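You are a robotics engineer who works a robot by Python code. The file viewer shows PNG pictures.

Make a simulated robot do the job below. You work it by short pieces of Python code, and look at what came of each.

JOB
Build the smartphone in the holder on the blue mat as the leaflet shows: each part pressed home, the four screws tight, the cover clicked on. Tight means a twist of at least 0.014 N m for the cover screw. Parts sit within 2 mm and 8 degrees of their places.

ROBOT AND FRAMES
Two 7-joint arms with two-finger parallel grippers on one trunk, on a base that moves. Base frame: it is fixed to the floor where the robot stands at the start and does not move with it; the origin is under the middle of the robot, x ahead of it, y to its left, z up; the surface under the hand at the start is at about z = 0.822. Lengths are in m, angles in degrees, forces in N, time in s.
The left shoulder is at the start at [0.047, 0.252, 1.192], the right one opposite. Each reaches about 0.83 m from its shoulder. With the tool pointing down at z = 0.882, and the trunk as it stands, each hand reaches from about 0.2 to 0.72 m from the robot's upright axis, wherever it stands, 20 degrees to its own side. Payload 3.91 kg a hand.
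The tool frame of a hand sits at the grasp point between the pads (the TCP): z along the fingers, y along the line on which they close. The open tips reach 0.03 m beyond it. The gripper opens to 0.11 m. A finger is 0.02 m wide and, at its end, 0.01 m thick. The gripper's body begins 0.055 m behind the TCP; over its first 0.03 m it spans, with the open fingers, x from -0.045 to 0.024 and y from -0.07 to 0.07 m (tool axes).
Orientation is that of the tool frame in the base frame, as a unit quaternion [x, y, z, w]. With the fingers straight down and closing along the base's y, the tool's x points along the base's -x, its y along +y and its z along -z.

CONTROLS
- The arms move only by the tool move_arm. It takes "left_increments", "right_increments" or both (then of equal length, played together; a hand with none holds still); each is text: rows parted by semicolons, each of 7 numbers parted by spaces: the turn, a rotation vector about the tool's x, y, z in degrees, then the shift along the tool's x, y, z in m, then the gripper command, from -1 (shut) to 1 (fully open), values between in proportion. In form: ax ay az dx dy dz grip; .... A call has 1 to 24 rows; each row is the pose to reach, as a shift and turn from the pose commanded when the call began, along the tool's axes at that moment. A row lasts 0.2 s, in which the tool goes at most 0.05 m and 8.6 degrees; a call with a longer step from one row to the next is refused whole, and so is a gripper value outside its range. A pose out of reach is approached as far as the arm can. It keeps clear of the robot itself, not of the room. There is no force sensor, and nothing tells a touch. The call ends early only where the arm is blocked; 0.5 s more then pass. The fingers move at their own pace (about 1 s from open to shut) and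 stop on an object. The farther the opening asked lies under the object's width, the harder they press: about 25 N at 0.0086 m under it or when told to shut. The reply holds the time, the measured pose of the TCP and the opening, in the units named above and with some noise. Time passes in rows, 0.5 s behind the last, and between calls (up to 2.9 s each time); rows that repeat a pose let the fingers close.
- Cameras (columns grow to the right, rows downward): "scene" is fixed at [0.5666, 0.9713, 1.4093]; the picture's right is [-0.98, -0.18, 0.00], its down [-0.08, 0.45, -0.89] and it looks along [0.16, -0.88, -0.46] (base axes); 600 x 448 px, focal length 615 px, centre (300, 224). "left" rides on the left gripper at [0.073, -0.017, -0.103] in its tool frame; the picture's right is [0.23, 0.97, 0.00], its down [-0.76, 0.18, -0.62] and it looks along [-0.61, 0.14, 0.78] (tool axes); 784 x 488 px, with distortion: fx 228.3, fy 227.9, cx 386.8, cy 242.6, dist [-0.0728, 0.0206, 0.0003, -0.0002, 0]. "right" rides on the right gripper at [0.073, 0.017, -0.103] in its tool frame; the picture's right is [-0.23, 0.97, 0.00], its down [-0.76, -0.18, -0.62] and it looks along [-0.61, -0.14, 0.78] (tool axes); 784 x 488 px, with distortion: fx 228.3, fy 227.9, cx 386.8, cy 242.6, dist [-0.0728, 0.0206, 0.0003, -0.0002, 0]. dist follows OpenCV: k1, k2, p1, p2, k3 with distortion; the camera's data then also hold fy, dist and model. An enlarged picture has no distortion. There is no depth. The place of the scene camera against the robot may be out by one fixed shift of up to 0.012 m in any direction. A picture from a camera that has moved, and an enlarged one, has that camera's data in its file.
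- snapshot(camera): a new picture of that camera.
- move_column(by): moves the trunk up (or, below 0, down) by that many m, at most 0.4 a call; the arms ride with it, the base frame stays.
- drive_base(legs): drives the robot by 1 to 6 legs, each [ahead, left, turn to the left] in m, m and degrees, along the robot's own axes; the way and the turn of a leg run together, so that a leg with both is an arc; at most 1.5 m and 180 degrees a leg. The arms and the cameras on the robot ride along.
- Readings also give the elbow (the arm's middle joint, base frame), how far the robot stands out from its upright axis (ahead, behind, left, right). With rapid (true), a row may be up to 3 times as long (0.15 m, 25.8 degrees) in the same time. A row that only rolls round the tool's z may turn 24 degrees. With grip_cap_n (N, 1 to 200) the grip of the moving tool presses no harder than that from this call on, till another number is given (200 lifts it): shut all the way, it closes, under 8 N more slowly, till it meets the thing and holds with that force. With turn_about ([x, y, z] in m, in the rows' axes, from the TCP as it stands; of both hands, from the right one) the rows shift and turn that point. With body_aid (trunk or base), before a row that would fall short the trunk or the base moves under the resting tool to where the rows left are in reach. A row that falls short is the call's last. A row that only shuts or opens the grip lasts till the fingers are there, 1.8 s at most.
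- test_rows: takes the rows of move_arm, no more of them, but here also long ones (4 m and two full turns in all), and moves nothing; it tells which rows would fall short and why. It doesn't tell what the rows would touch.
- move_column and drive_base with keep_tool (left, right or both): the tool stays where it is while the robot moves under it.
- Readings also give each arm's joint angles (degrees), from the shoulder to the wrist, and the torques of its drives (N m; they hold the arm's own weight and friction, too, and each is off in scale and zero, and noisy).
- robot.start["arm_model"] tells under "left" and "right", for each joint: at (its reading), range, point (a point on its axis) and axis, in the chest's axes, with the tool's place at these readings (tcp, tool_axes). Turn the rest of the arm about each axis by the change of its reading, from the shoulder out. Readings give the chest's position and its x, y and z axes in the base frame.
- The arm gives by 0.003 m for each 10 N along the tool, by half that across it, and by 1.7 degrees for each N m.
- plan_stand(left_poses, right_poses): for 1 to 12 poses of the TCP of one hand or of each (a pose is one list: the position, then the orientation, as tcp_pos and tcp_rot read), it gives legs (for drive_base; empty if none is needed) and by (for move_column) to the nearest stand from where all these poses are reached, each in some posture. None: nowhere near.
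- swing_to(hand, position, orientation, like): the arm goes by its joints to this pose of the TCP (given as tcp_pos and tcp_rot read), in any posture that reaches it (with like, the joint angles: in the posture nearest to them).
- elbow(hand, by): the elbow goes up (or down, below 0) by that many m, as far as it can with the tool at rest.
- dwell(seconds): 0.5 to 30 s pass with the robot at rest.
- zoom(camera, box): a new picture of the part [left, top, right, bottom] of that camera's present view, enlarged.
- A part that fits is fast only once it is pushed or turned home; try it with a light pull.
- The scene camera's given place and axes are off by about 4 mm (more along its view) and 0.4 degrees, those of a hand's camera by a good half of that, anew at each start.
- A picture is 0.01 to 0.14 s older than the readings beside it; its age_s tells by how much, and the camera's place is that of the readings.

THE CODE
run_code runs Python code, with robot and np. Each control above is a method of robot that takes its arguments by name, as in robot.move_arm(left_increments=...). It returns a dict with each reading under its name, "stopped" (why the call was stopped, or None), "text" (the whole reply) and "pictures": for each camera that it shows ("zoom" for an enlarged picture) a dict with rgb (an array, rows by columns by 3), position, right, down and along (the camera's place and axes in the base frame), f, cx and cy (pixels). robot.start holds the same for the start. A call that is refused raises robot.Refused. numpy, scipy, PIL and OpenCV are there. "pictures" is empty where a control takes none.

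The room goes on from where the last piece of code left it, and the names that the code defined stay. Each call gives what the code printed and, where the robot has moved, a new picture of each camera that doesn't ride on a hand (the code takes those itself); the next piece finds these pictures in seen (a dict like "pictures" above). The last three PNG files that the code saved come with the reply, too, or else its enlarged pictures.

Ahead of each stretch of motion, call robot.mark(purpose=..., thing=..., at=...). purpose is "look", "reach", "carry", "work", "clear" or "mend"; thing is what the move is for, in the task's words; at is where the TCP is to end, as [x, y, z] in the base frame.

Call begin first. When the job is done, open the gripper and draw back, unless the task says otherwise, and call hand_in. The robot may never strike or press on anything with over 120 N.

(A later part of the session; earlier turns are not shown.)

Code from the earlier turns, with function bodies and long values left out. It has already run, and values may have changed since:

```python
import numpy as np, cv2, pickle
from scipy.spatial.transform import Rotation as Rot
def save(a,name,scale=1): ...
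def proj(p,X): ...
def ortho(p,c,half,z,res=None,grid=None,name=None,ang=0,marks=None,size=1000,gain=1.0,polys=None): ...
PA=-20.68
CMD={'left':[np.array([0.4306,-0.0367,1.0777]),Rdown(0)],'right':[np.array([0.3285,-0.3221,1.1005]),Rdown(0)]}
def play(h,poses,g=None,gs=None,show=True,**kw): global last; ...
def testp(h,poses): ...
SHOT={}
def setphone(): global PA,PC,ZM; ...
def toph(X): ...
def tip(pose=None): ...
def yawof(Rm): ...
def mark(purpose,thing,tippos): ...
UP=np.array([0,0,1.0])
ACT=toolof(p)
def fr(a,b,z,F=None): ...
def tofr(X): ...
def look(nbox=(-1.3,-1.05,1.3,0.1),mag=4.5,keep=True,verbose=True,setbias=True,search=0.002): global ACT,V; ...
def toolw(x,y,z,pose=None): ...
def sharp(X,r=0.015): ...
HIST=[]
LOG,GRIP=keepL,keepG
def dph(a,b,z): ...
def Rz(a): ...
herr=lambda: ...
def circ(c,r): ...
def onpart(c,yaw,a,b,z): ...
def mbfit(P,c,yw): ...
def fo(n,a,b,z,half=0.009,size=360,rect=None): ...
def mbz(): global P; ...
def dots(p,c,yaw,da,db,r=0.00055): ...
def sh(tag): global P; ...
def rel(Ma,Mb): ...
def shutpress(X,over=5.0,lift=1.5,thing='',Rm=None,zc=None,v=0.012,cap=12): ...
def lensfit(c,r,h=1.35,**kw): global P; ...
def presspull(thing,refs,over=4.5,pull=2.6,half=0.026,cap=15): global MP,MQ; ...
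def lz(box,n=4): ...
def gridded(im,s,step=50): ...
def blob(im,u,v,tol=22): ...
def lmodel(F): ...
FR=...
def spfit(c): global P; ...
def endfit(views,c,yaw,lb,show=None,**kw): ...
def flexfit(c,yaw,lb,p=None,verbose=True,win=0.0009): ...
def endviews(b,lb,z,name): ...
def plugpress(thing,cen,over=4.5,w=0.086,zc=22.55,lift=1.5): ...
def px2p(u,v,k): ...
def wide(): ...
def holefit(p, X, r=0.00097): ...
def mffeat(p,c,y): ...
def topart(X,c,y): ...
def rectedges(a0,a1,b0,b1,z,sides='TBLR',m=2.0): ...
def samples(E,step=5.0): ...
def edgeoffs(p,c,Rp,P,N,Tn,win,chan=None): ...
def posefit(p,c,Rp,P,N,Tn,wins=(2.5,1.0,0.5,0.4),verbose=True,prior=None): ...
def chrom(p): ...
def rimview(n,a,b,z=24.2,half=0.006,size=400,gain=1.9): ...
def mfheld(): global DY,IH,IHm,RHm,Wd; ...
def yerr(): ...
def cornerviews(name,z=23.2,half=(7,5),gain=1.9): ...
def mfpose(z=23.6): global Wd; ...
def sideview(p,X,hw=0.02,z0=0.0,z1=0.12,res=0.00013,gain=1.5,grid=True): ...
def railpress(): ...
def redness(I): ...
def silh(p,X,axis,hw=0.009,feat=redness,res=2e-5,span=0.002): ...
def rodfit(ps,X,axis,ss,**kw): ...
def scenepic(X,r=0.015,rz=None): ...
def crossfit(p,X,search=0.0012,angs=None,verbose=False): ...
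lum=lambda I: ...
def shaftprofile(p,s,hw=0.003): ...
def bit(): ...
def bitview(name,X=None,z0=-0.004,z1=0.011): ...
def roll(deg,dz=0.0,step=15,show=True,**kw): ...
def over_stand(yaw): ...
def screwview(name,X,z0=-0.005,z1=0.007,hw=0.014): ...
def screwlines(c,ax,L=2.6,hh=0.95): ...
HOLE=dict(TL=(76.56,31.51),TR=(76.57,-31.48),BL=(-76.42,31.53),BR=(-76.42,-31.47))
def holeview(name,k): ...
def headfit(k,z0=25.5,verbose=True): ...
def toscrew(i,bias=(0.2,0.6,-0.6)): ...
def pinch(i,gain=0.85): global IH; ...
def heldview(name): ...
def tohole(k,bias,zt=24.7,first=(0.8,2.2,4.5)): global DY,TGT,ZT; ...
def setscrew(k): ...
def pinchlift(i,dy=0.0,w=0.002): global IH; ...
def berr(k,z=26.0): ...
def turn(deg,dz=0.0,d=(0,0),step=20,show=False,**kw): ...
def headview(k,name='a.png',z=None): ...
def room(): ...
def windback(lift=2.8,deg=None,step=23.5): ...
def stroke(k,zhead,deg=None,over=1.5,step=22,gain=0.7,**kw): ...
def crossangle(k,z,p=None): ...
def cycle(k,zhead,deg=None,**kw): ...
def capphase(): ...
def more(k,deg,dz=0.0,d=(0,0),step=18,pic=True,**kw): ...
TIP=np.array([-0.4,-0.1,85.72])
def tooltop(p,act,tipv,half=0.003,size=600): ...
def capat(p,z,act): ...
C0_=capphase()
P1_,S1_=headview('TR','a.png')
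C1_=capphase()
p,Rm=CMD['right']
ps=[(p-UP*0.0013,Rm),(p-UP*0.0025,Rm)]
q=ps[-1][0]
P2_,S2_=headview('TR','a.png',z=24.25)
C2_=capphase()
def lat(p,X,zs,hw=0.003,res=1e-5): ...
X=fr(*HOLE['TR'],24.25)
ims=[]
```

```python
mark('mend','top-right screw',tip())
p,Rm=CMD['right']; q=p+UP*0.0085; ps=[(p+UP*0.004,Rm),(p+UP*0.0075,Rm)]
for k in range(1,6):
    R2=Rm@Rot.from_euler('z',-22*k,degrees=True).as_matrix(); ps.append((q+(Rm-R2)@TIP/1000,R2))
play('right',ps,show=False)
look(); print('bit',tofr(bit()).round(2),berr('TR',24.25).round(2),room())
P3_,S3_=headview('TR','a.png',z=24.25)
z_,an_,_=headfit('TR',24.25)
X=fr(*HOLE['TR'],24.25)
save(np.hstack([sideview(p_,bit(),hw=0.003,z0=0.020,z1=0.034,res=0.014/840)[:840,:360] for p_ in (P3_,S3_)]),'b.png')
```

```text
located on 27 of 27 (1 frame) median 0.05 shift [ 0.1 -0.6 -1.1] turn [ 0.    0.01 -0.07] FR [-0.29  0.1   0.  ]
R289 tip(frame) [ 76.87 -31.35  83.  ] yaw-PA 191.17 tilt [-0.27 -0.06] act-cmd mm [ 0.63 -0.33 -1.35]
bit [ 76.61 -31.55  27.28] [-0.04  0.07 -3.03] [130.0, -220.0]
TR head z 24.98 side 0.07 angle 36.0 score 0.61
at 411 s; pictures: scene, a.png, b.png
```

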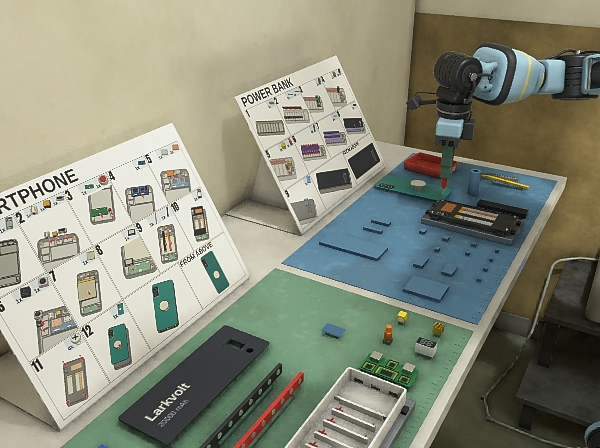

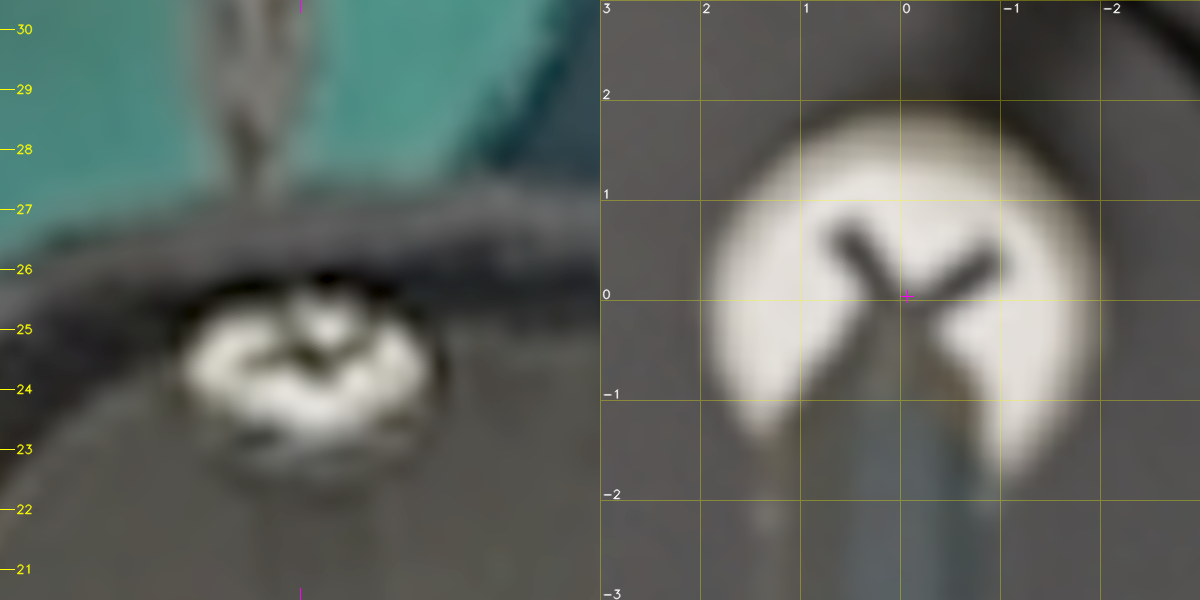

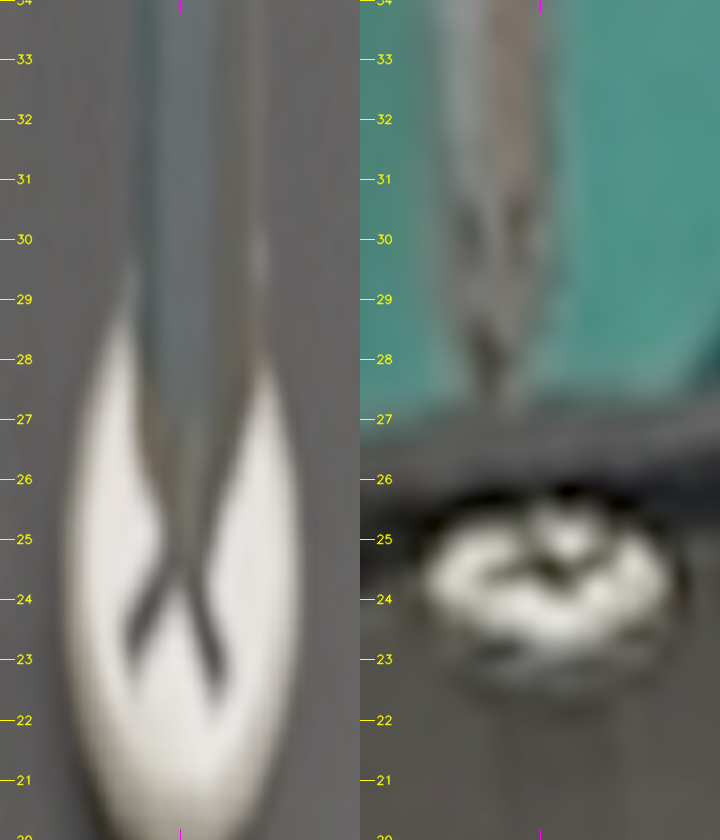

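```python
def avgscene(X,n=3,r=0.006):
    ps=[scenepic(X,r,r) for _ in range(n)]; p=dict(ps[0]); p['rgb']=np.mean([q['rgb'].astype(float) for q in ps],0).astype(np.uint8); return p
X=fr(*HOLE['TR'],24.25); ims=[sideview(p_,X,hw=0.004,z0=0.020,z1=0.029,res=0.009/450)[:450,:400] for p_ in (S1_,S2_,avgscene(X))]
ims2=[sideview(avgscene(fr(*HOLE[k],25)),fr(*HOLE[k],25),hw=0.004,z0=0.020,z1=0.029,res=0.009/450)[:450,:400] for k in ('TL','BL','BR')]
save(np.vstack([np.hstack(ims),np.hstack(ims2)]),'a.png')
print([ (h['n'],round(yawof(h['act'][1])-PA),tofr(toolw(0,0,0,pose=h['act'])).round(2)) for h in HIST[-24:]])
```

```text
[('R266', 13, array([ 76.81, -30.49, 121.69])), ('R267', 13, array([ 75.43, -31.39, 117.93])), ('R268', 13, array([ 75.48, -31.56, 116.49])), ('R269', -47, array([ 76.03, -30.52, 116.31])), ('R270', 193, array([ 77.25, -31.38, 116.27])), ('R271', 75, array([ 76.21, -32.23, 116.13])), ('R272', 33, array([ 75.79, -31.3 , 117.77])), ('R273', 75, array([ 75.92, -32.19, 115.7 ])), ('R274', 33, array([ 76.3 , -31.78, 117.52])), ('R275', 75, array([ 75.89, -31.56, 115.52])), ('R276', 33, array([ 75.77, -31.05, 116.65])), ('R277', 75, array([ 75.89, -32.25, 115.23])), ('R278', 33, array([ 76.34, -31.54, 117.66])), ('R279', -73, array([ 76.01, -30.59, 114.13])), ('R280', 187, array([ 77.18, -31.45, 114.27])), ('R281', 187, array([ 77.65, -31.14, 114.24])), ('R282', 157, array([ 77.69, -31.4 , 114.19])), ('R283', 157, array([ 76.27, -32.17, 115.06])), ('R284', 157, array([ 76.18, -31.69, 114.16])), ('R285', 121, array([ 76.08, -31.41, 109.98])), ('R286', 121, array([ 76.09, -31.37, 109.97])), ('R287', 121, array([ 75.8 , -31.44, 109.97])), ('R288', 81, array([ 75.24, -32.06, 109.93])), ('R289', 191, array([ 76.79, -31.22, 113.  ]))]
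at 411 s; pictures: a.png
```

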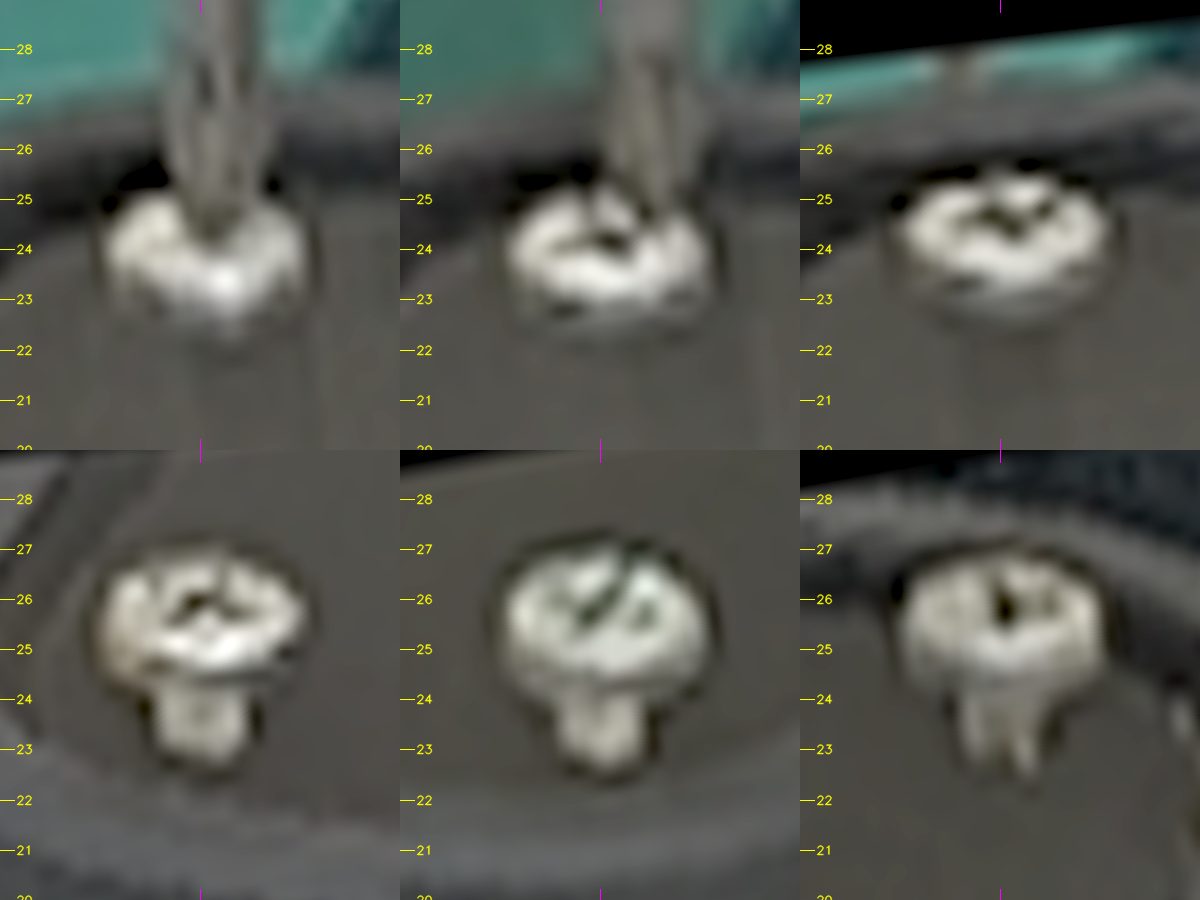

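```python
i0=[h['log'] for h in HIST if h['n']=='R267'][0]
for i in range(i0,len(LOG)):
    L_=LOG[i]; hs=[h['n'] for h in HIST if h['log']==i+1]
    print(i,hs,'w',L_['r']['right_width'],'t',L_['r']['clock'],' '.join('(%.0f,%.1f)'%((yawof(Rm)-PA)%360,(p[2]-ZM)*1000) for p,Rm in (L_['rows'] if len(L_['rows'])<8 else L_['rows'][:3]+L_['rows'][-2:])))
ims=[]
for h in HIST[-24:]:
    if h['n'] in SHOT:
        p_=SHOT[h['n']]['p']; z=tofr(toolw(0,0,0,pose=h['act']))[2]; n=int(h['n'][1:])
        zz={266:25.95,267:25.95,268:25.55,269:25.45,270:25.35,271:25.2,272:25.65,273:24.85,274:25.3,275:24.55,276:25.0,277:24.3,278:24.7,283:24.5,289:24.55}.get(n,24.15)
        X=fr(*HOLE['TR'],zz,F=p_.get('FR',None) if 'FR' in p_ else None)
        im=ortho(p_,X,0.0025,X[2],size=250,ang=PA,gain=1.2); im=np.ascontiguousarray(im[:250,:250]); cv2.putText(im,'%s y%d'%(h['n'],(yawof(h['act'][1])-PA)%360),(60,245),0,0.6,(255,255,0),1); ims.append(im)
while len(ims)%6: ims.append(ims[0]*0)
save(np.vstack([np.hstack(ims[i:i+6]) for i in range(0,len(ims),6)]),'a.png')
```

```text
302 ['R268'] w 0.0113 t 367.3 (13,117.6) (13,116.7) (13,115.7)
303 ['R269'] w 0.0113 t 368.5 (358,115.7) (343,115.7) (328,115.7) (313,115.7)
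304 ['R270'] w 0.0113 t 370.3 (293,115.6) (273,115.6) (253,115.5) (233,115.5) (213,115.4) (193,115.4)
305 ['R271'] w 0.0113 t 372.0 (174,115.3) (154,115.3) (134,115.3) (115,115.3) (95,115.3) (75,115.3)
306 ['R272'] w 0.0113 t 375.8 (75,117.5) (75,118.1) (98,118.1) (11,118.1) (33,118.1)
307 ['R273'] w 0.0113 t 379.6 (33,116.9) (33,115.4) (12,115.4) (96,115.1) (75,115.1)
308 ['R274'] w 0.0113 t 383.4 (75,117.3) (75,117.9) (98,117.9) (11,117.9) (33,117.9)
309 ['R275'] w 0.0113 t 387.3 (33,116.6) (33,115.0) (12,115.0) (96,114.7) (75,114.7)
310 ['R276'] w 0.0113 t 390.9 (75,116.9) (75,117.5) (98,117.5) (11,117.5) (33,117.5)
311 ['R277'] w 0.0113 t 394.9 (33,116.5) (33,115.2) (12,115.2) (96,114.9) (75,114.9)
312 ['R278'] w 0.0113 t 398.5 (75,117.2) (75,117.7) (98,117.7) (11,117.7) (33,117.7)
313 ['R279'] w 0.0121 t 400.4 (33,116.1) (33,114.1) (12,114.1) (351,114.1) (330,114.1) (308,114.0) (287,114.0)
314 [] w 0.0116 t 400.9 (287,114.0) (287,113.1)
315 ['R280'] w 0.0116 t 402.5 (271,113.1) (254,113.1) (237,113.1) (221,113.0) (204,113.0) (187,113.0)
316 ['R281'] w 0.0115 t 403.0 (187,112.3) (187,111.5)
317 ['R282'] w 0.0115 t 404.0 (177,111.5) (167,111.5) (157,111.5)
318 ['R283'] w 0.0117 t 404.6 (157,114.0) (157,115.7)
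319 ['R284'] w 0.0117 t 405.5 (157,115.2) (157,113.9) (157,112.4)
320 ['R285', 'R286'] w 0.0117 t 407.5 (153,111.9) (148,111.4) (144,110.9) (126,108.9) (121,108.4)
321 ['R287'] w 0.0114 t 408.0 (121,108.4) (121,108.4)
322 ['R288'] w 0.0114 t 409.6 (121,107.1) (121,105.9) (111,105.9) (101,105.9) (91,105.9) (81,105.9)
323 ['R289'] w 0.0114 t 411.4 (81,109.9) (81,113.4) (103,114.4) (125,114.4) (147,114.4) (169,114.4) (191,114.4)
at 411 s; pictures: a.png
```

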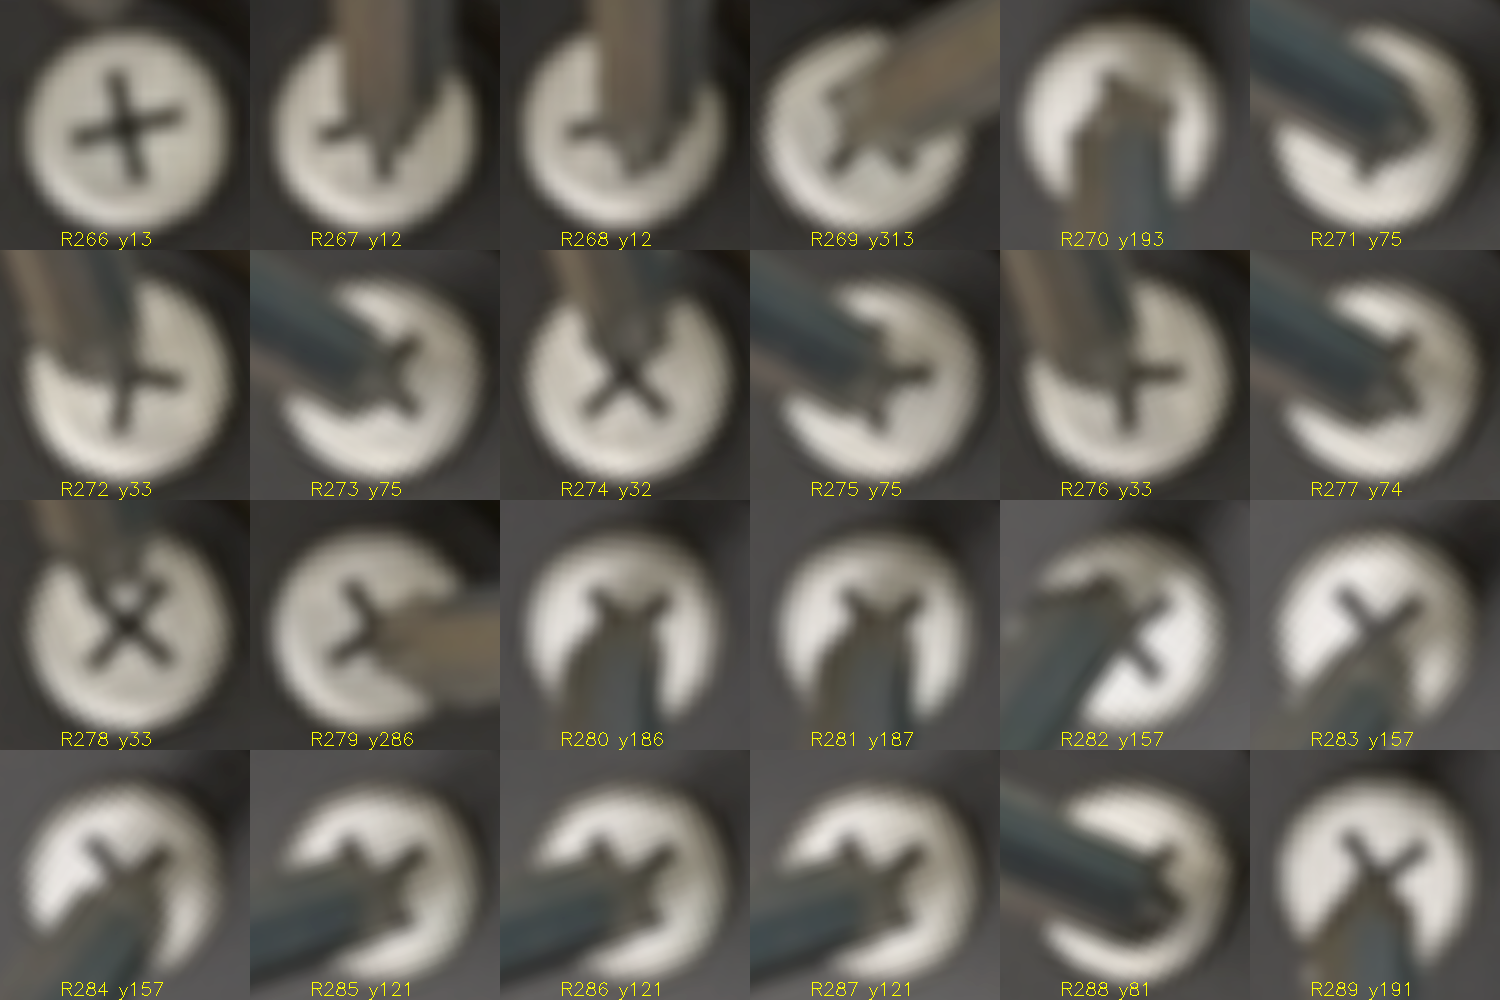

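```python
TIP=np.array([0.44,-0.19,85.72])
for h in HIST[-22:]:
    n=int(h['n'][1:]); T=TIP if n>=285 else np.array([0.0,-0.15,90.92 if n<279 else 89.9])
    a=toolw(*T,pose=h['act']); c=toolw(*T,pose=h['cmd'])
    print(h['n'],'yaw %3d'%((yawof(h['act'][1])-PA)%360),'bit-hole',(tofr(a)-[*HOLE['TR'],0]).round(2),'act-cmd(ab z)',(toph(a)-toph(c)).round(2),'cmd-hole',(tofr(c)-[*HOLE['TR'],0]).round(2))
```

```text
R268 yaw  12 bit-hole [-0.88 -0.85 25.57] act-cmd(ab z) [-0.19 -0.55  0.84] cmd-hole [-0.69 -0.3  24.73]
R269 yaw 313 bit-hole [-0.27  0.22 25.39] act-cmd(ab z) [ 0.15 -0.12  0.66] cmd-hole [-0.42  0.35 24.73]
R270 yaw 193 bit-hole [ 0.63 -0.09 25.36] act-cmd(ab z) [ 0.37 -0.32  0.92] cmd-hole [ 0.27  0.23 24.43]
R271 yaw  75 bit-hole [-0.27 -1.11 25.21] act-cmd(ab z) [-0.11 -0.8   0.87] cmd-hole [-0.16 -0.31 24.34]
R272 yaw  33 bit-hole [-0.61 -0.05 26.85] act-cmd(ab z) [-0.2   0.12 -0.28] cmd-hole [-0.42 -0.17 27.13]
R273 yaw  75 bit-hole [-0.28 -0.46 24.79] act-cmd(ab z) [-0.25  0.05  0.63] cmd-hole [-0.03 -0.51 24.15]
R274 yaw  32 bit-hole [-0.02 -0.69 26.6 ] act-cmd(ab z) [ 0.27 -0.32 -0.35] cmd-hole [-0.29 -0.37 26.95]
R275 yaw  75 bit-hole [-0.29 -0.41 24.6 ] act-cmd(ab z) [-0.02 -0.18  0.83] cmd-hole [-0.26 -0.22 23.77]
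R276 yaw  33 bit-hole [-0.51  0.17 25.74] act-cmd(ab z) [ 0.    0.25 -0.84] cmd-hole [-0.52 -0.09 26.57]
R277 yaw  74 bit-hole [-0.49 -0.61 24.31] act-cmd(ab z) [-0.35 -0.11  0.3 ] cmd-hole [-0.13 -0.5  24.01]
R278 yaw  33 bit-hole [ 0.1  -0.31 26.74] act-cmd(ab z) [ 0.49  0.05 -0.07] cmd-hole [-0.39 -0.36 26.81]
R279 yaw 286 bit-hole [-0.63  0.3  24.23] act-cmd(ab z) [-0.09 -0.03  0.12] cmd-hole [-0.54  0.33 24.11]
R280 yaw 186 bit-hole [ 0.96  0.23 24.37] act-cmd(ab z) [0.7  0.17 1.26] cmd-hole [ 0.27  0.06 23.12]
R281 yaw 187 bit-hole [ 0.94  0.18 24.34] act-cmd(ab z) [0.68 0.11 2.72] cmd-hole [ 0.27  0.06 21.62]
R282 yaw 157 bit-hole [ 1.51  0.1  24.29] act-cmd(ab z) [1.24 0.24 2.68] cmd-hole [ 0.26 -0.15 21.62]
R283 yaw 157 bit-hole [ 0.09 -0.68 25.16] act-cmd(ab z) [ 0.32 -0.44 -0.65] cmd-hole [-0.24 -0.25 25.82]
R284 yaw 157 bit-hole [ 0.22 -0.38 24.26] act-cmd(ab z) [ 0.61 -0.52  1.81] cmd-hole [-0.4   0.14 22.45]
R285 yaw 121 bit-hole [-0.13 -0.39 24.26] act-cmd(ab z) [0.35 0.02 1.62] cmd-hole [-0.48 -0.41 22.64]
R286 yaw 121 bit-hole [-0.12 -0.38 24.25] act-cmd(ab z) [0.36 0.04 1.61] cmd-hole [-0.48 -0.41 22.64]
R287 yaw 121 bit-hole [-0.11 -0.36 24.26] act-cmd(ab z) [0.07 0.15 1.62] cmd-hole [-0.18 -0.51 22.64]
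R288 yaw  81 bit-hole [-0.77 -0.93 24.21] act-cmd(ab z) [-0.03 -0.24  4.08] cmd-hole [-0.73 -0.69 20.14]
R289 yaw 191 bit-hole [ 0.85  0.18 27.28] act-cmd(ab z) [ 0.74 -0.23 -1.35] cmd-hole [ 0.11  0.41 28.63]
at 411 s; pictures: none, as the robot has not moved
```

```python
def bitpose(k,yaw,da,db,z):
    "command that puts the commanded bit at hole+(da,db), height z, upright as commanded now"
    Rm=CMD['right'][1]; R2=Rz(yaw+PA-yawof(Rm))@Rm
    return fr(HOLE[k][0]+da,HOLE[k][1]+db,z)-R2@TIP/1000,R2
y0=(yawof(CMD['right'][1])-PA)%360; print(y0, np.abs(Rz(10)-Rot.from_euler('z',10,degrees=True).as_matrix()).max())
mark('work','top-right screw',tip()-UP*0.003)
ps=[bitpose('TR',y0,-0.7,0.15,27.5),bitpose('TR',y0,-0.7,0.15,24.5),bitpose('TR',y0,-0.75,0.1,21.0)]
for t in np.arange(1,7)/6:
    y=y0-100*t; ps.append(bitpose('TR',y,np.interp(y,[81,121,157,191],[-0.1,-0.4,-0.8,-0.8]),np.interp(y,[81,121,191],[0.2,0.05,0.0]),21.0))
play('right',ps,show=False)
look(setbias=False,verbose=False); print('w',last['right_width'],berr('TR',tofr(bit())[2]).round(2),tofr(bit()).round(2),((ACT[0]-CMD['right'][0])*1000).round(2),room(),FR)
P4_,S4_=headview('TR','a.png',z=24.2); C4_=capphase(); save(np.hstack([C2_,C4_]),'b.png')
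```

```text
191.28470386258445 0.0
w 0.0114 [-0.47 -0.38  0.  ] [ 77.04 -31.1   24.22] [ 0.42 -0.17  3.22] [30.0, -320.0] [-0.2977  0.1212 -0.0004]
at 414 s; pictures: scene, a.png, b.png
```

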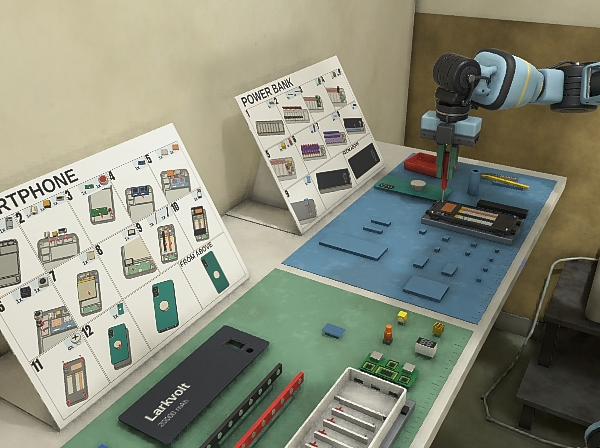

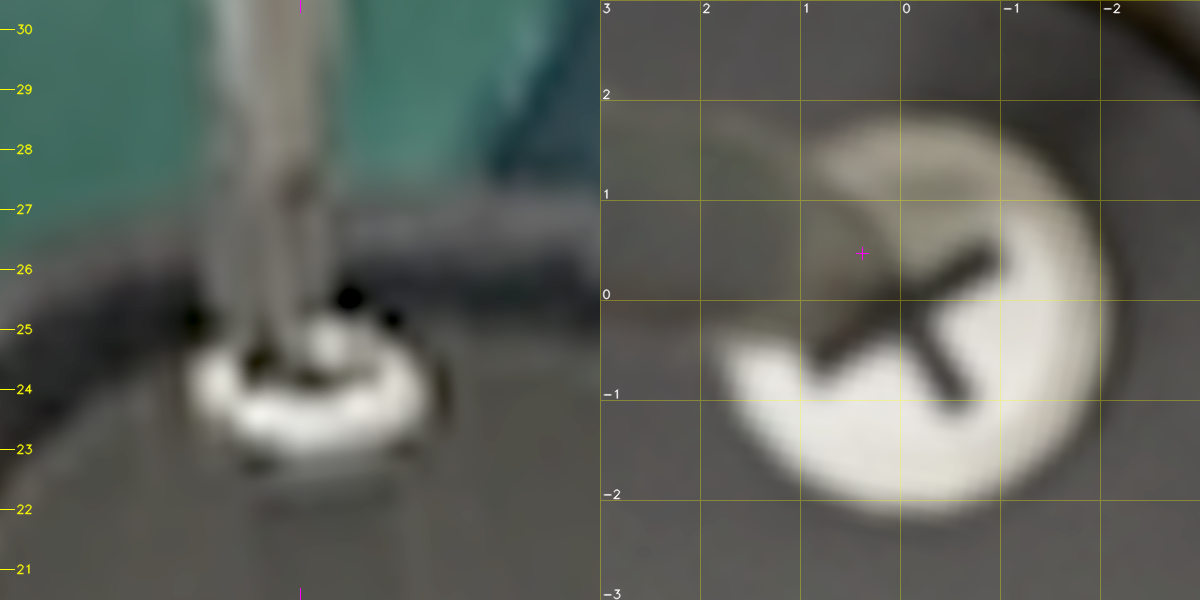

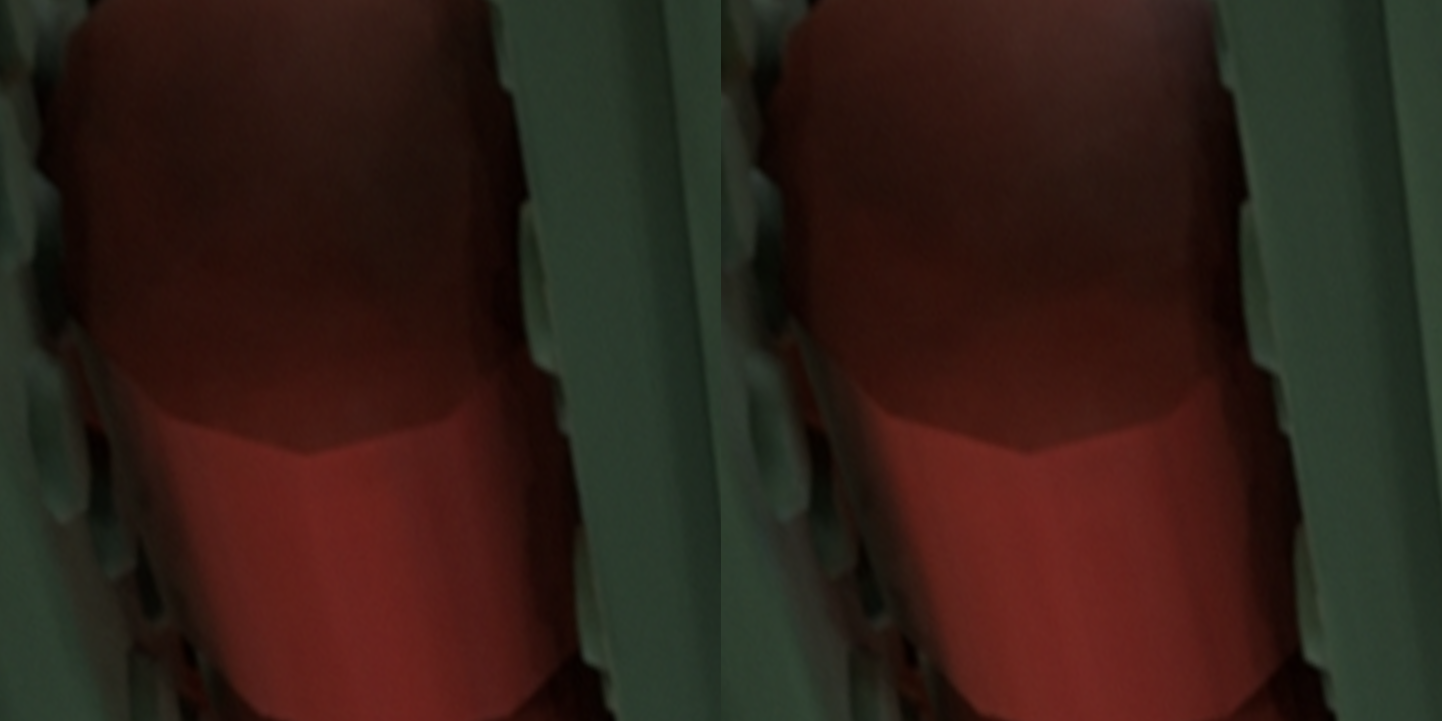

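```python
turn(25,d=(-0.55,-0.45),step=7)
look(setbias=False,verbose=False); print('w',last['right_width'],berr('TR',tofr(bit())[2]).round(2),tofr(bit()).round(2),((ACT[0]-CMD['right'][0])*1000).round(2),room(),FR)
P5_,S5_=headview('TR','a.png',z=24.2)
```

```text
w 0.0114 [-0.38  0.4   0.  ] [ 76.95 -31.88  24.33] [ 0.85 -0.33  3.33] [0.0, -340.0] [-0.3453  0.1621 -0.0196]
at 415 s; pictures: scene, a.png
```

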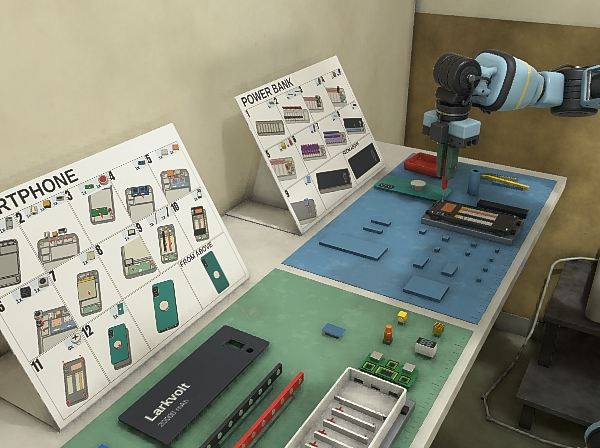

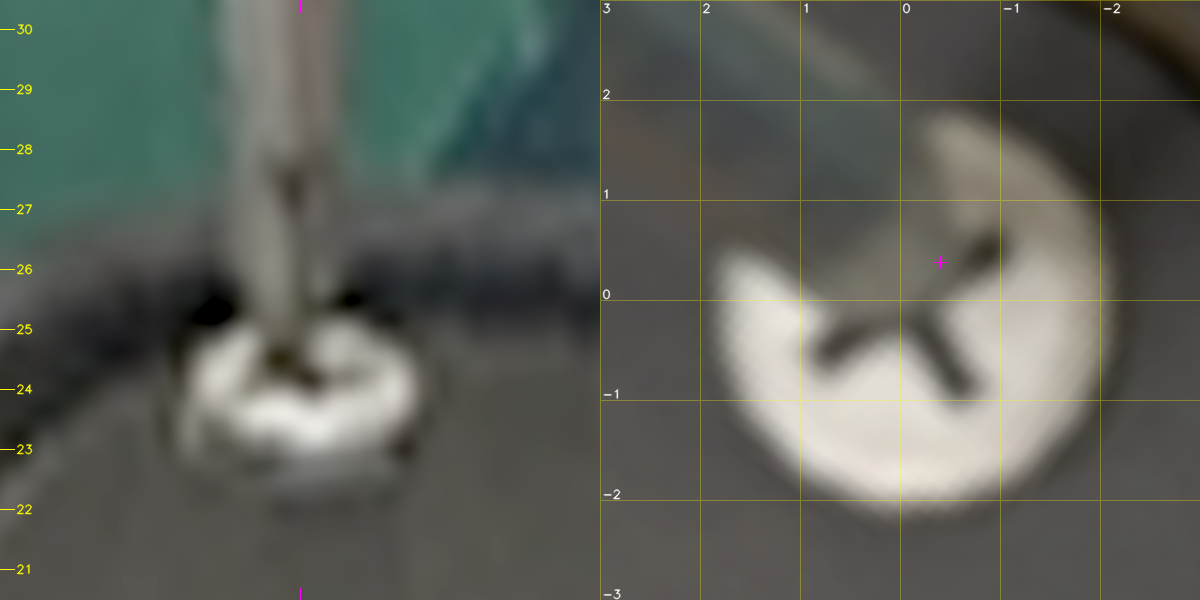

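```python
def drift(y): return np.array([0.2+0.35*np.cos(np.radians(y-170)),-0.15])
def yawc(): return (yawof(CMD['right'][1])-PA)%360
def toscrew2(k,deg,zend=28.6,zup=33.0,unl=4.5):
    "lifts the bit, carries it over screw k and winds the wrist back by deg on the way"
    p,Rm=CMD['right']; b0=p+Rm@TIP/1000; y0=yawc(); d=drift(y0+deg); b1=fr(HOLE[k][0]-d[0],HOLE[k][1]-d[1],zend)
    ps=[(p+UP*unl/1000,Rm),(p+UP*(unl+3.5)/1000,Rm)]; z0=b0[2]+(unl+3.5)/1000; n=int(np.ceil(deg/23.5))
    for j in range(1,n+1):
        t=j/n; u=np.clip((t-0.04)/0.86,0,1); u=u*u*(3-2*u)
        z=np.interp(t,[0,0.14,0.8,1],[z0,ZM+zup/1000,ZM+zup/1000,b1[2]]); R2=Rz(deg*t)@Rm
        ps.append((np.r_[b0[:2]+(b1-b0)[:2]*u,z]-R2@TIP/1000,R2))
    mark('carry','screwdriver',ps[-1][0]-UP*0.03); t_=testp('right',ps)
    if 'every row' not in t_: print(t_); return
    play('right',ps,show=False); look(); print('bit err',berr(k,26).round(2),room())
toscrew2('TL',322)
Pt,Sp=headview('TL','a.png',z=25.95)
```

```text
right hand would fall short: row 10, 11, 12, 13, 14, 15, 16 (row 10: joint 6, 7 at its end (1 is at the shoulder); short by 0.004 m and 174.0 degrees; another posture of the arm reaches the last pose; with body_aid the robot looks for a place from which the rows are in reach)
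at 415 s; pictures: scene, a.png
```

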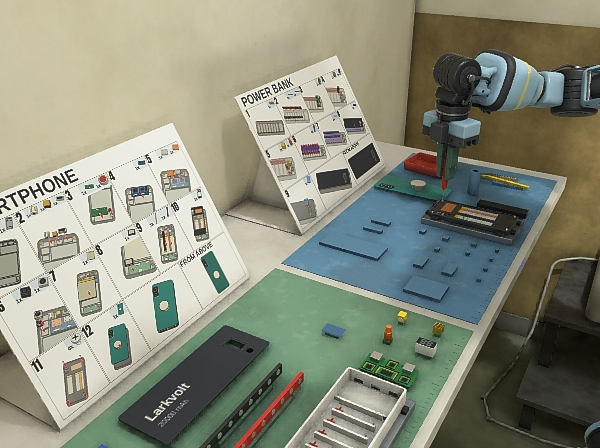

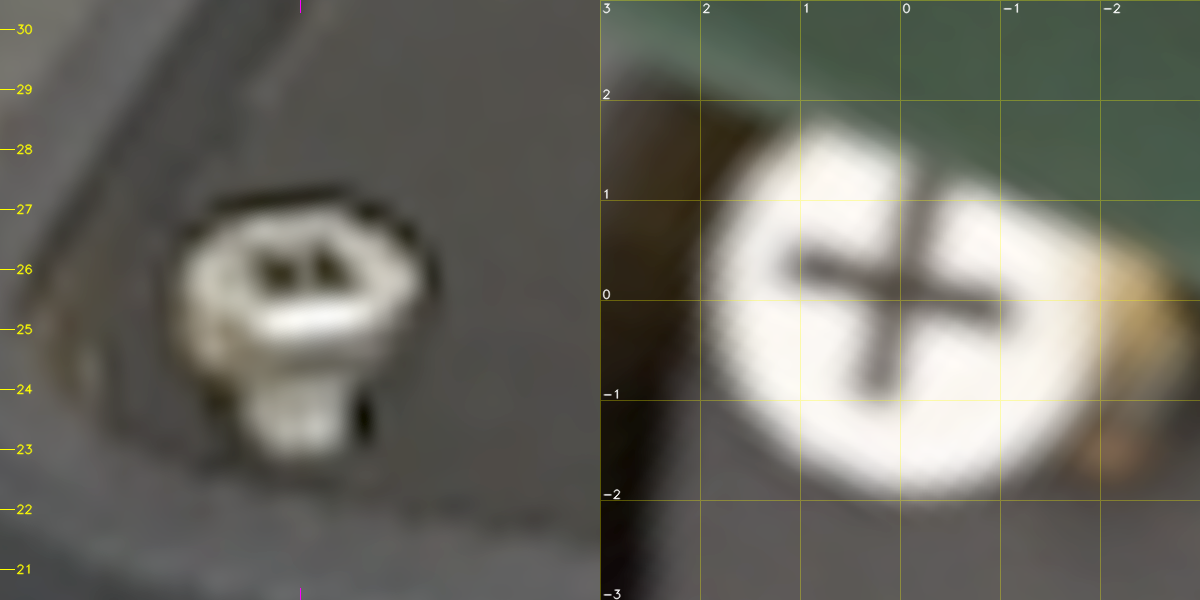

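```python
def rowsu(ps,g=None):
    p0,R0_=CMD['right']; out=[]; prev=np.zeros(3)
    for p,Rm in ps:
        rv=Rot.from_matrix(R0_.T@Rm).as_rotvec(degrees=True); a=np.linalg.norm(rv)
        if a>1e-6: rv=min([rv*(a+360*k)/a for k in(-1,0,1)],key=lambda v:np.linalg.norm(v-prev))
        prev=rv; out.append('%.4f %.4f %.4f %.6f %.6f %.6f %.4f'%(*rv,*(R0_.T@(p-p0)),GRIP['right'] if g is None else g))
    return '; '.join(out)
def toscrew2(k,deg,zend=28.6,zup=33.0,unl=4.5):
    "lifts the bit, carries it over screw k and winds the wrist back by deg on the way"
    p,Rm=CMD['right']; b0=p+Rm@TIP/1000; y0=yawc(); d=drift(y0+deg); b1=fr(HOLE[k][0]-d[0],HOLE[k][1]-d[1],zend)
    ps=[(p+UP*unl/1000,Rm),(p+UP*(unl+3.5)/1000,Rm)]; z0=b0[2]+(unl+3.5)/1000; n=int(np.ceil(deg/23.5))
    for j in range(1,n+1):
        t=j/n; u=np.clip((t-0.04)/0.86,0,1); u=u*u*(3-2*u)
        z=np.interp(t,[0,0.14,0.8,1],[z0,ZM+zup/1000,ZM+zup/1000,b1[2]]); R2=Rz(deg*t)@Rm
        ps.append((np.r_[b0[:2]+(b1-b0)[:2]*u,z]-R2@TIP/1000,R2))
    t_=robot.test_rows(right_increments=rowsu(ps))['text']
    if 'every row' not in t_: print(t_); return False
    mark('carry','screwdriver',ps[-1][0]-UP*0.03)
    play('right',ps,show=False); look(); print('bit err',berr(k,26).round(2),room()); return True
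print(last['right_joint angles'])
if toscrew2('TL',322): Pt,Sp=headview('TL','a.png',z=25.95)
```

```text
[56.0, 58.6, -31.9, 110.1, -111.8, 105.2, 169.3]
Traceback (most recent call last):
  File "code321", line 21, in <module>
    if toscrew2('TL',322): Pt,Sp=headview('TL','a.png',z=25.95)
       ~~~~~~~~^^^^^^^^^^
  File "code321", line 19, in toscrew2
    play('right',ps,show=False); look(); print('bit err',berr(k,26).round(2),room()); return True
    ~~~~^^^^^^^^^^^^^^^^^^^^^^^
Refused: row 3 steps farther than a row can; nothing moved
at 415 s; pictures: scene
```

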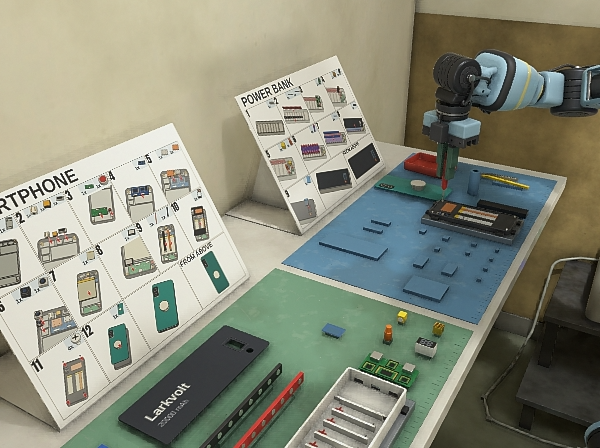

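```python
def toscrew2(k,deg,zend=28.8,zup=34.0,unl=4.5):
    "lifts the bit, carries it over screw k and winds the wrist back by deg"
    p,Rm=CMD['right']; b0=p+Rm@TIP/1000; y0=yawc(); d=drift(y0+deg); b1=fr(HOLE[k][0]-d[0],HOLE[k][1]-d[1],zend)
    ps=[(p+UP*unl/1000,Rm),(p+UP*(unl+4)/1000,Rm)]; z0=b0[2]+(unl+4)/1000; n=int(np.ceil(4+np.linalg.norm(b1-b0)/0.025))
    for j in range(1,n+1):
        t=j/n; u=np.clip((t-0.08)/0.84,0,1); u=u*u*(3-2*u)
        z=np.interp(t,[0,1/n,1-1.6/n,1],[z0,ZM+zup/1000,ZM+zup/1000,b1[2]]); R2=Rz(8.3*j)@Rm
        ps.append((np.r_[b0[:2]+(b1-b0)[:2]*u,z]-R2@TIP/1000,R2))
    rest=deg-8.3*n; m=int(np.ceil(rest/23.5))
    for j in range(1,m+1):
        R2=Rz(8.3*n+rest*j/m)@Rm; ps.append((b1-R2@TIP/1000,R2))
    t_=robot.test_rows(right_increments=rowsu(ps[-24:]))['text']
    if 'every row' not in t_: print(t_); return False
    mark('carry','screwdriver',ps[-1][0]-UP*0.03)
    play('right',ps,show=False); look(); print('bit err',berr(k,26).round(2),room()); return True
if toscrew2('TL',322): Pt,Sp=headview('TL','a.png',z=25.95)
```

```text
located on 19 of 20 (4 frame) median 0.05 shift [-0.3 -1.7 -0.6] turn [ 0.06  0.05 -0.12] FR [-0.32  0.16 -0.08]
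R292 tip(frame) [77.28 31.84 83.73] yaw-PA 28.00 tilt [0.05 0.23] act-cmd mm [ 0.14 -0.31 -0.79]
bit err [-0.2   0.08 -2.01] [320.0, -30.0]
at 420 s; pictures: scene, a.png
```

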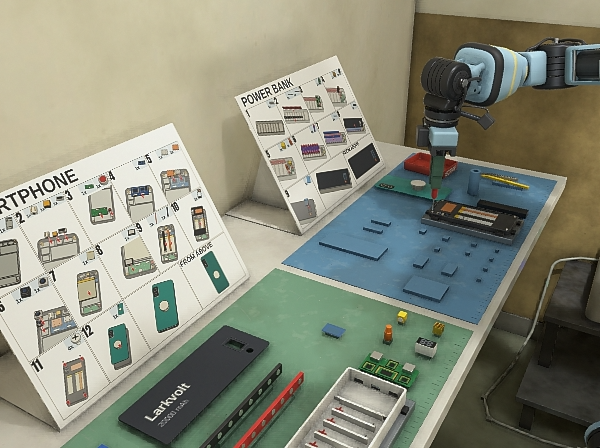

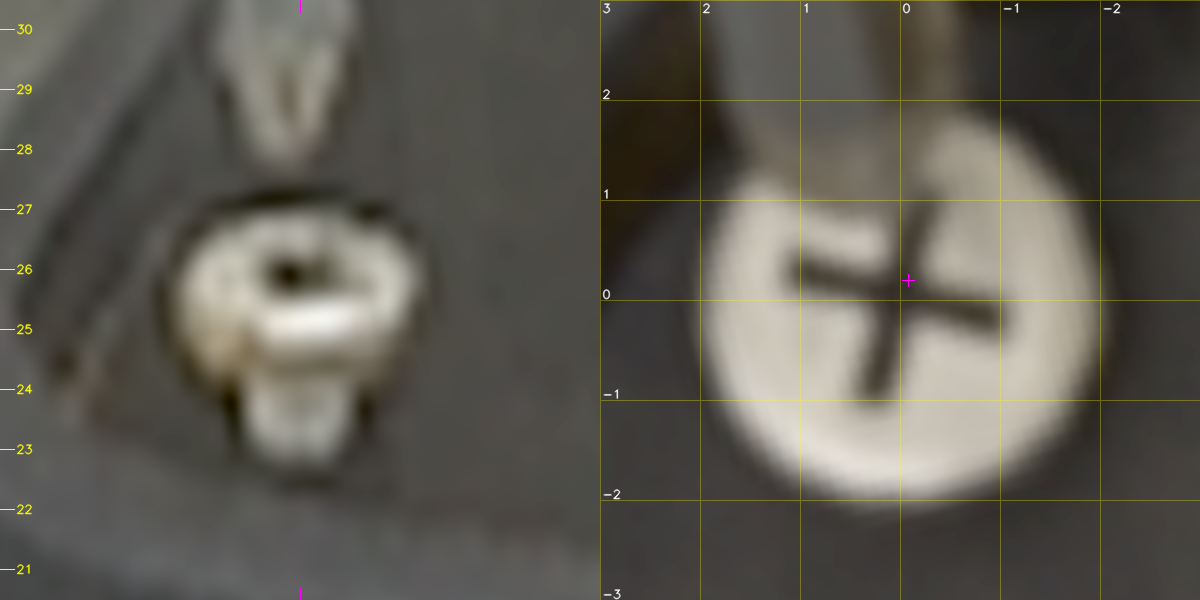

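```python
def j7(): return last['right_joint angles'][6]
print(j7(), robot.start['arm_model']['right'].keys() if isinstance(robot.start['arm_model']['right'],dict) else '')
print(headfit('TR',24.5)[:2],headfit('BL',25.9)[:2],headfit('BR',25.9)[:2])
DOFF={k:np.zeros(2) for k in HOLE}
def stroke2(k,z0,deg=None,z1=None,step=22,corr=True,pre=None):
    "lands the bit with its commanded height at z0 and turns clockwise; the height follows the thread"
    deg=deg or min(168-j7(),330); y0=yawc(); n=int(np.ceil(deg/step)); z1=z0-0.35*deg/360 if z1 is None else z1
    zc=tofr(CMD['right'][0]+CMD['right'][1]@TIP/1000)[2]
    def bp(y,z):
        d=-drift(y)-DOFF[k]; return bitpose(k,y,d[0],d[1],z)
    ps=[bp(y0,zc+(z0-zc)*0.55),bp(y0,z0)]+[bp(y0-deg*j/n,z0+(z1-z0)*j/n) for j in range(1,n+1)]
    mark('work',{'TL':'top-left','TR':'top-right','BL':'bottom-left','BR':'bottom-right'}[k]+' screw',ps[-1][0]-UP*0.03)
    play('right',ps,show=False); look(setbias=False,verbose=False); z=tofr(bit())[2]
    print(k,'turned %.0f'%deg,'bit-hole',(-berr(k,0)).round(2),'act-cmd z %.2f'%((ACT[0]-CMD['right'][0])[2]*1000),'j7',j7(),'FR',FR.round(2)); return z
z=stroke2('TL',23.4); Pt,Sp=headview('TL','a.png',z=z)
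```

```text
-141.1 dict_keys(['at', 'range', 'point', 'axis', 'slides', 'tcp', 'tool_axes'])
TR head z 24.62 side -0.00 angle 31.5 score 0.99
BL head z 24.98 side -2.46 angle 0.0 score -1.00
BR head z 21.87 side -1.55 angle 0.0 score -1.00
(np.float64(24.624814504735244), np.float64(31.5)) (np.float64(24.978249803845024), np.float64(0.0)) (np.float64(21.867969485541764), np.float64(0.0))
TL turned 309 bit-hole [ 0.21 -0.32 25.08] act-cmd z 1.98 j7 164.2 FR [-0.19  0.33 -0.04]
at 423 s; pictures: scene, a.png
```

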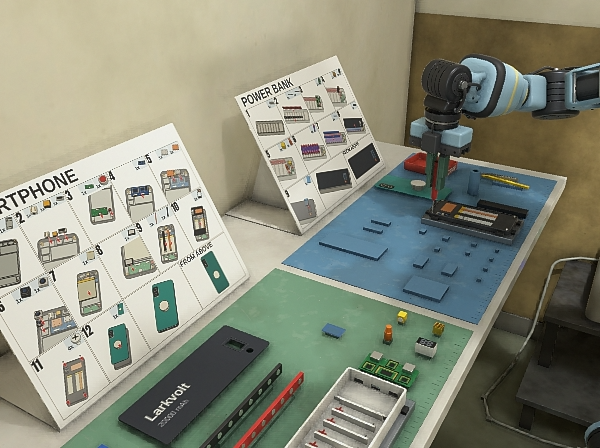

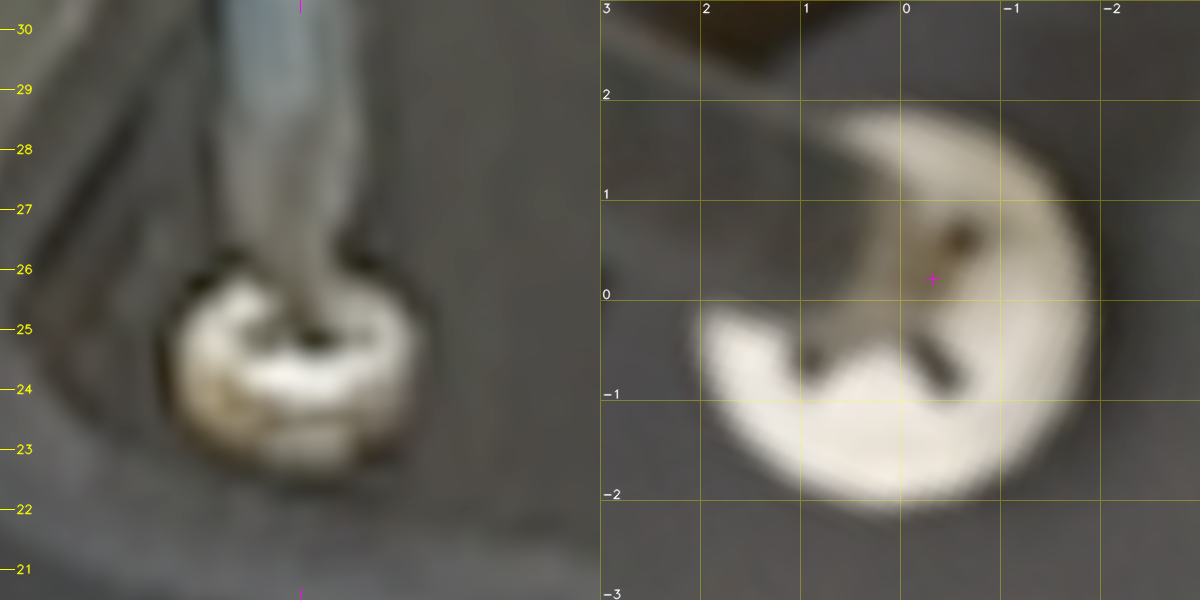

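```python
print(robot.start['arm_model']['right']['range'][6])
def back2(k,zup,deg=None,step=23.5):
    "lifts the bit to the commanded height zup and winds back"
    deg=deg or min(j7()+166,335); y0=yawc(); n=int(np.ceil(deg/step)); p,Rm=CMD['right']; zc=tofr(p+Rm@TIP/1000)[2]
    def bp(y,z):
        d=-drift(y)-DOFF[k]; return bitpose(k,y,d[0],d[1],z)
    ps=[(p+UP*(zup-zc)*0.8/1000,Rm),(p+UP*(zup-zc)/1000,Rm)]
    b=p+Rm@TIP/1000+UP*(zup-zc)/1000; e=bp(y0+deg,zup); b1=e[0]+e[1]@TIP/1000
    for j in range(1,n+1):
        R2=Rz(deg*j/n)@Rm; ps.append((b+(b1-b)*j/n-R2@TIP/1000,R2))
    play('right',ps,show=False); return deg
def small(k,z,lab=''):
    X=fr(*HOLE[k],z); im=np.ascontiguousarray(ortho(sharp(X,0.006),X,0.0025,X[2],size=400,ang=PA,gain=1.2)[:400,:400]); cv2.putText(im,lab,(100,392),0,0.6,(255,255,0),1)
    sv=sideview(scenepic(X,0.006,0.008),fr(*HOLE[k],23),hw=0.004,z0=0.021,z1=0.029,res=0.008/400)[:400,:400]
    return np.vstack([im,sv])
ims=[]
back2('TL',27.4); z=stroke2('TL',24.25); ims.append(small('TL',z,'2'))
back2('TL',27.1); z=stroke2('TL',24.2); ims.append(small('TL',z,'3'))
save(np.hstack(ims),'a.png')
```

```text
[-172.0, 172.0]
TL turned 330 bit-hole [-0.05 -0.5  24.86] act-cmd z 0.93 j7 163.9 FR [-0.18  0.41  0.  ]
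TL turned 330 bit-hole [ 0.06 -0.02 24.63] act-cmd z 0.75 j7 164.1 FR [-0.23  0.42  0.03]
at 439 s; pictures: scene, a.png
```

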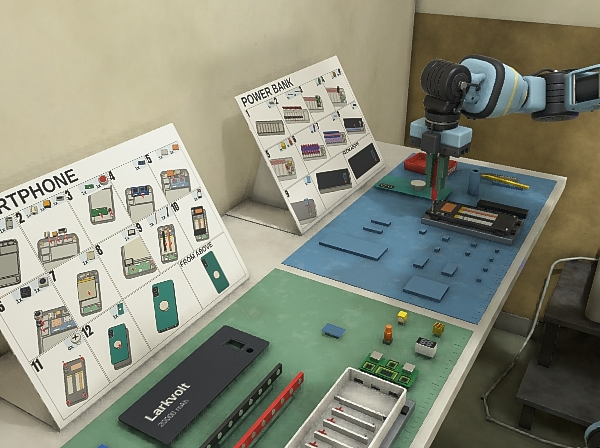

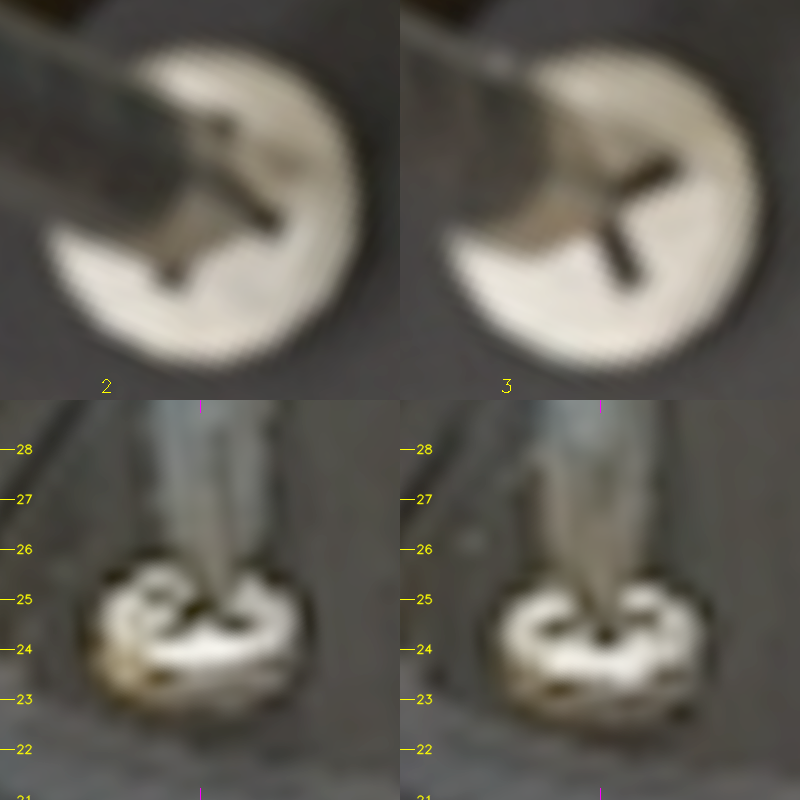

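```python
ims=[]
back2('TL',26.9); z=stroke2('TL',24.3); ims.append(small('TL',z,'4'))
save(np.hstack(ims),'a.png')
```

```text
TL turned 330 bit-hole [ 0.1  -0.39 24.38] act-cmd z 0.40 j7 164.2 FR [-0.24  0.43  0.04]
at 446 s; pictures: scene, a.png
```

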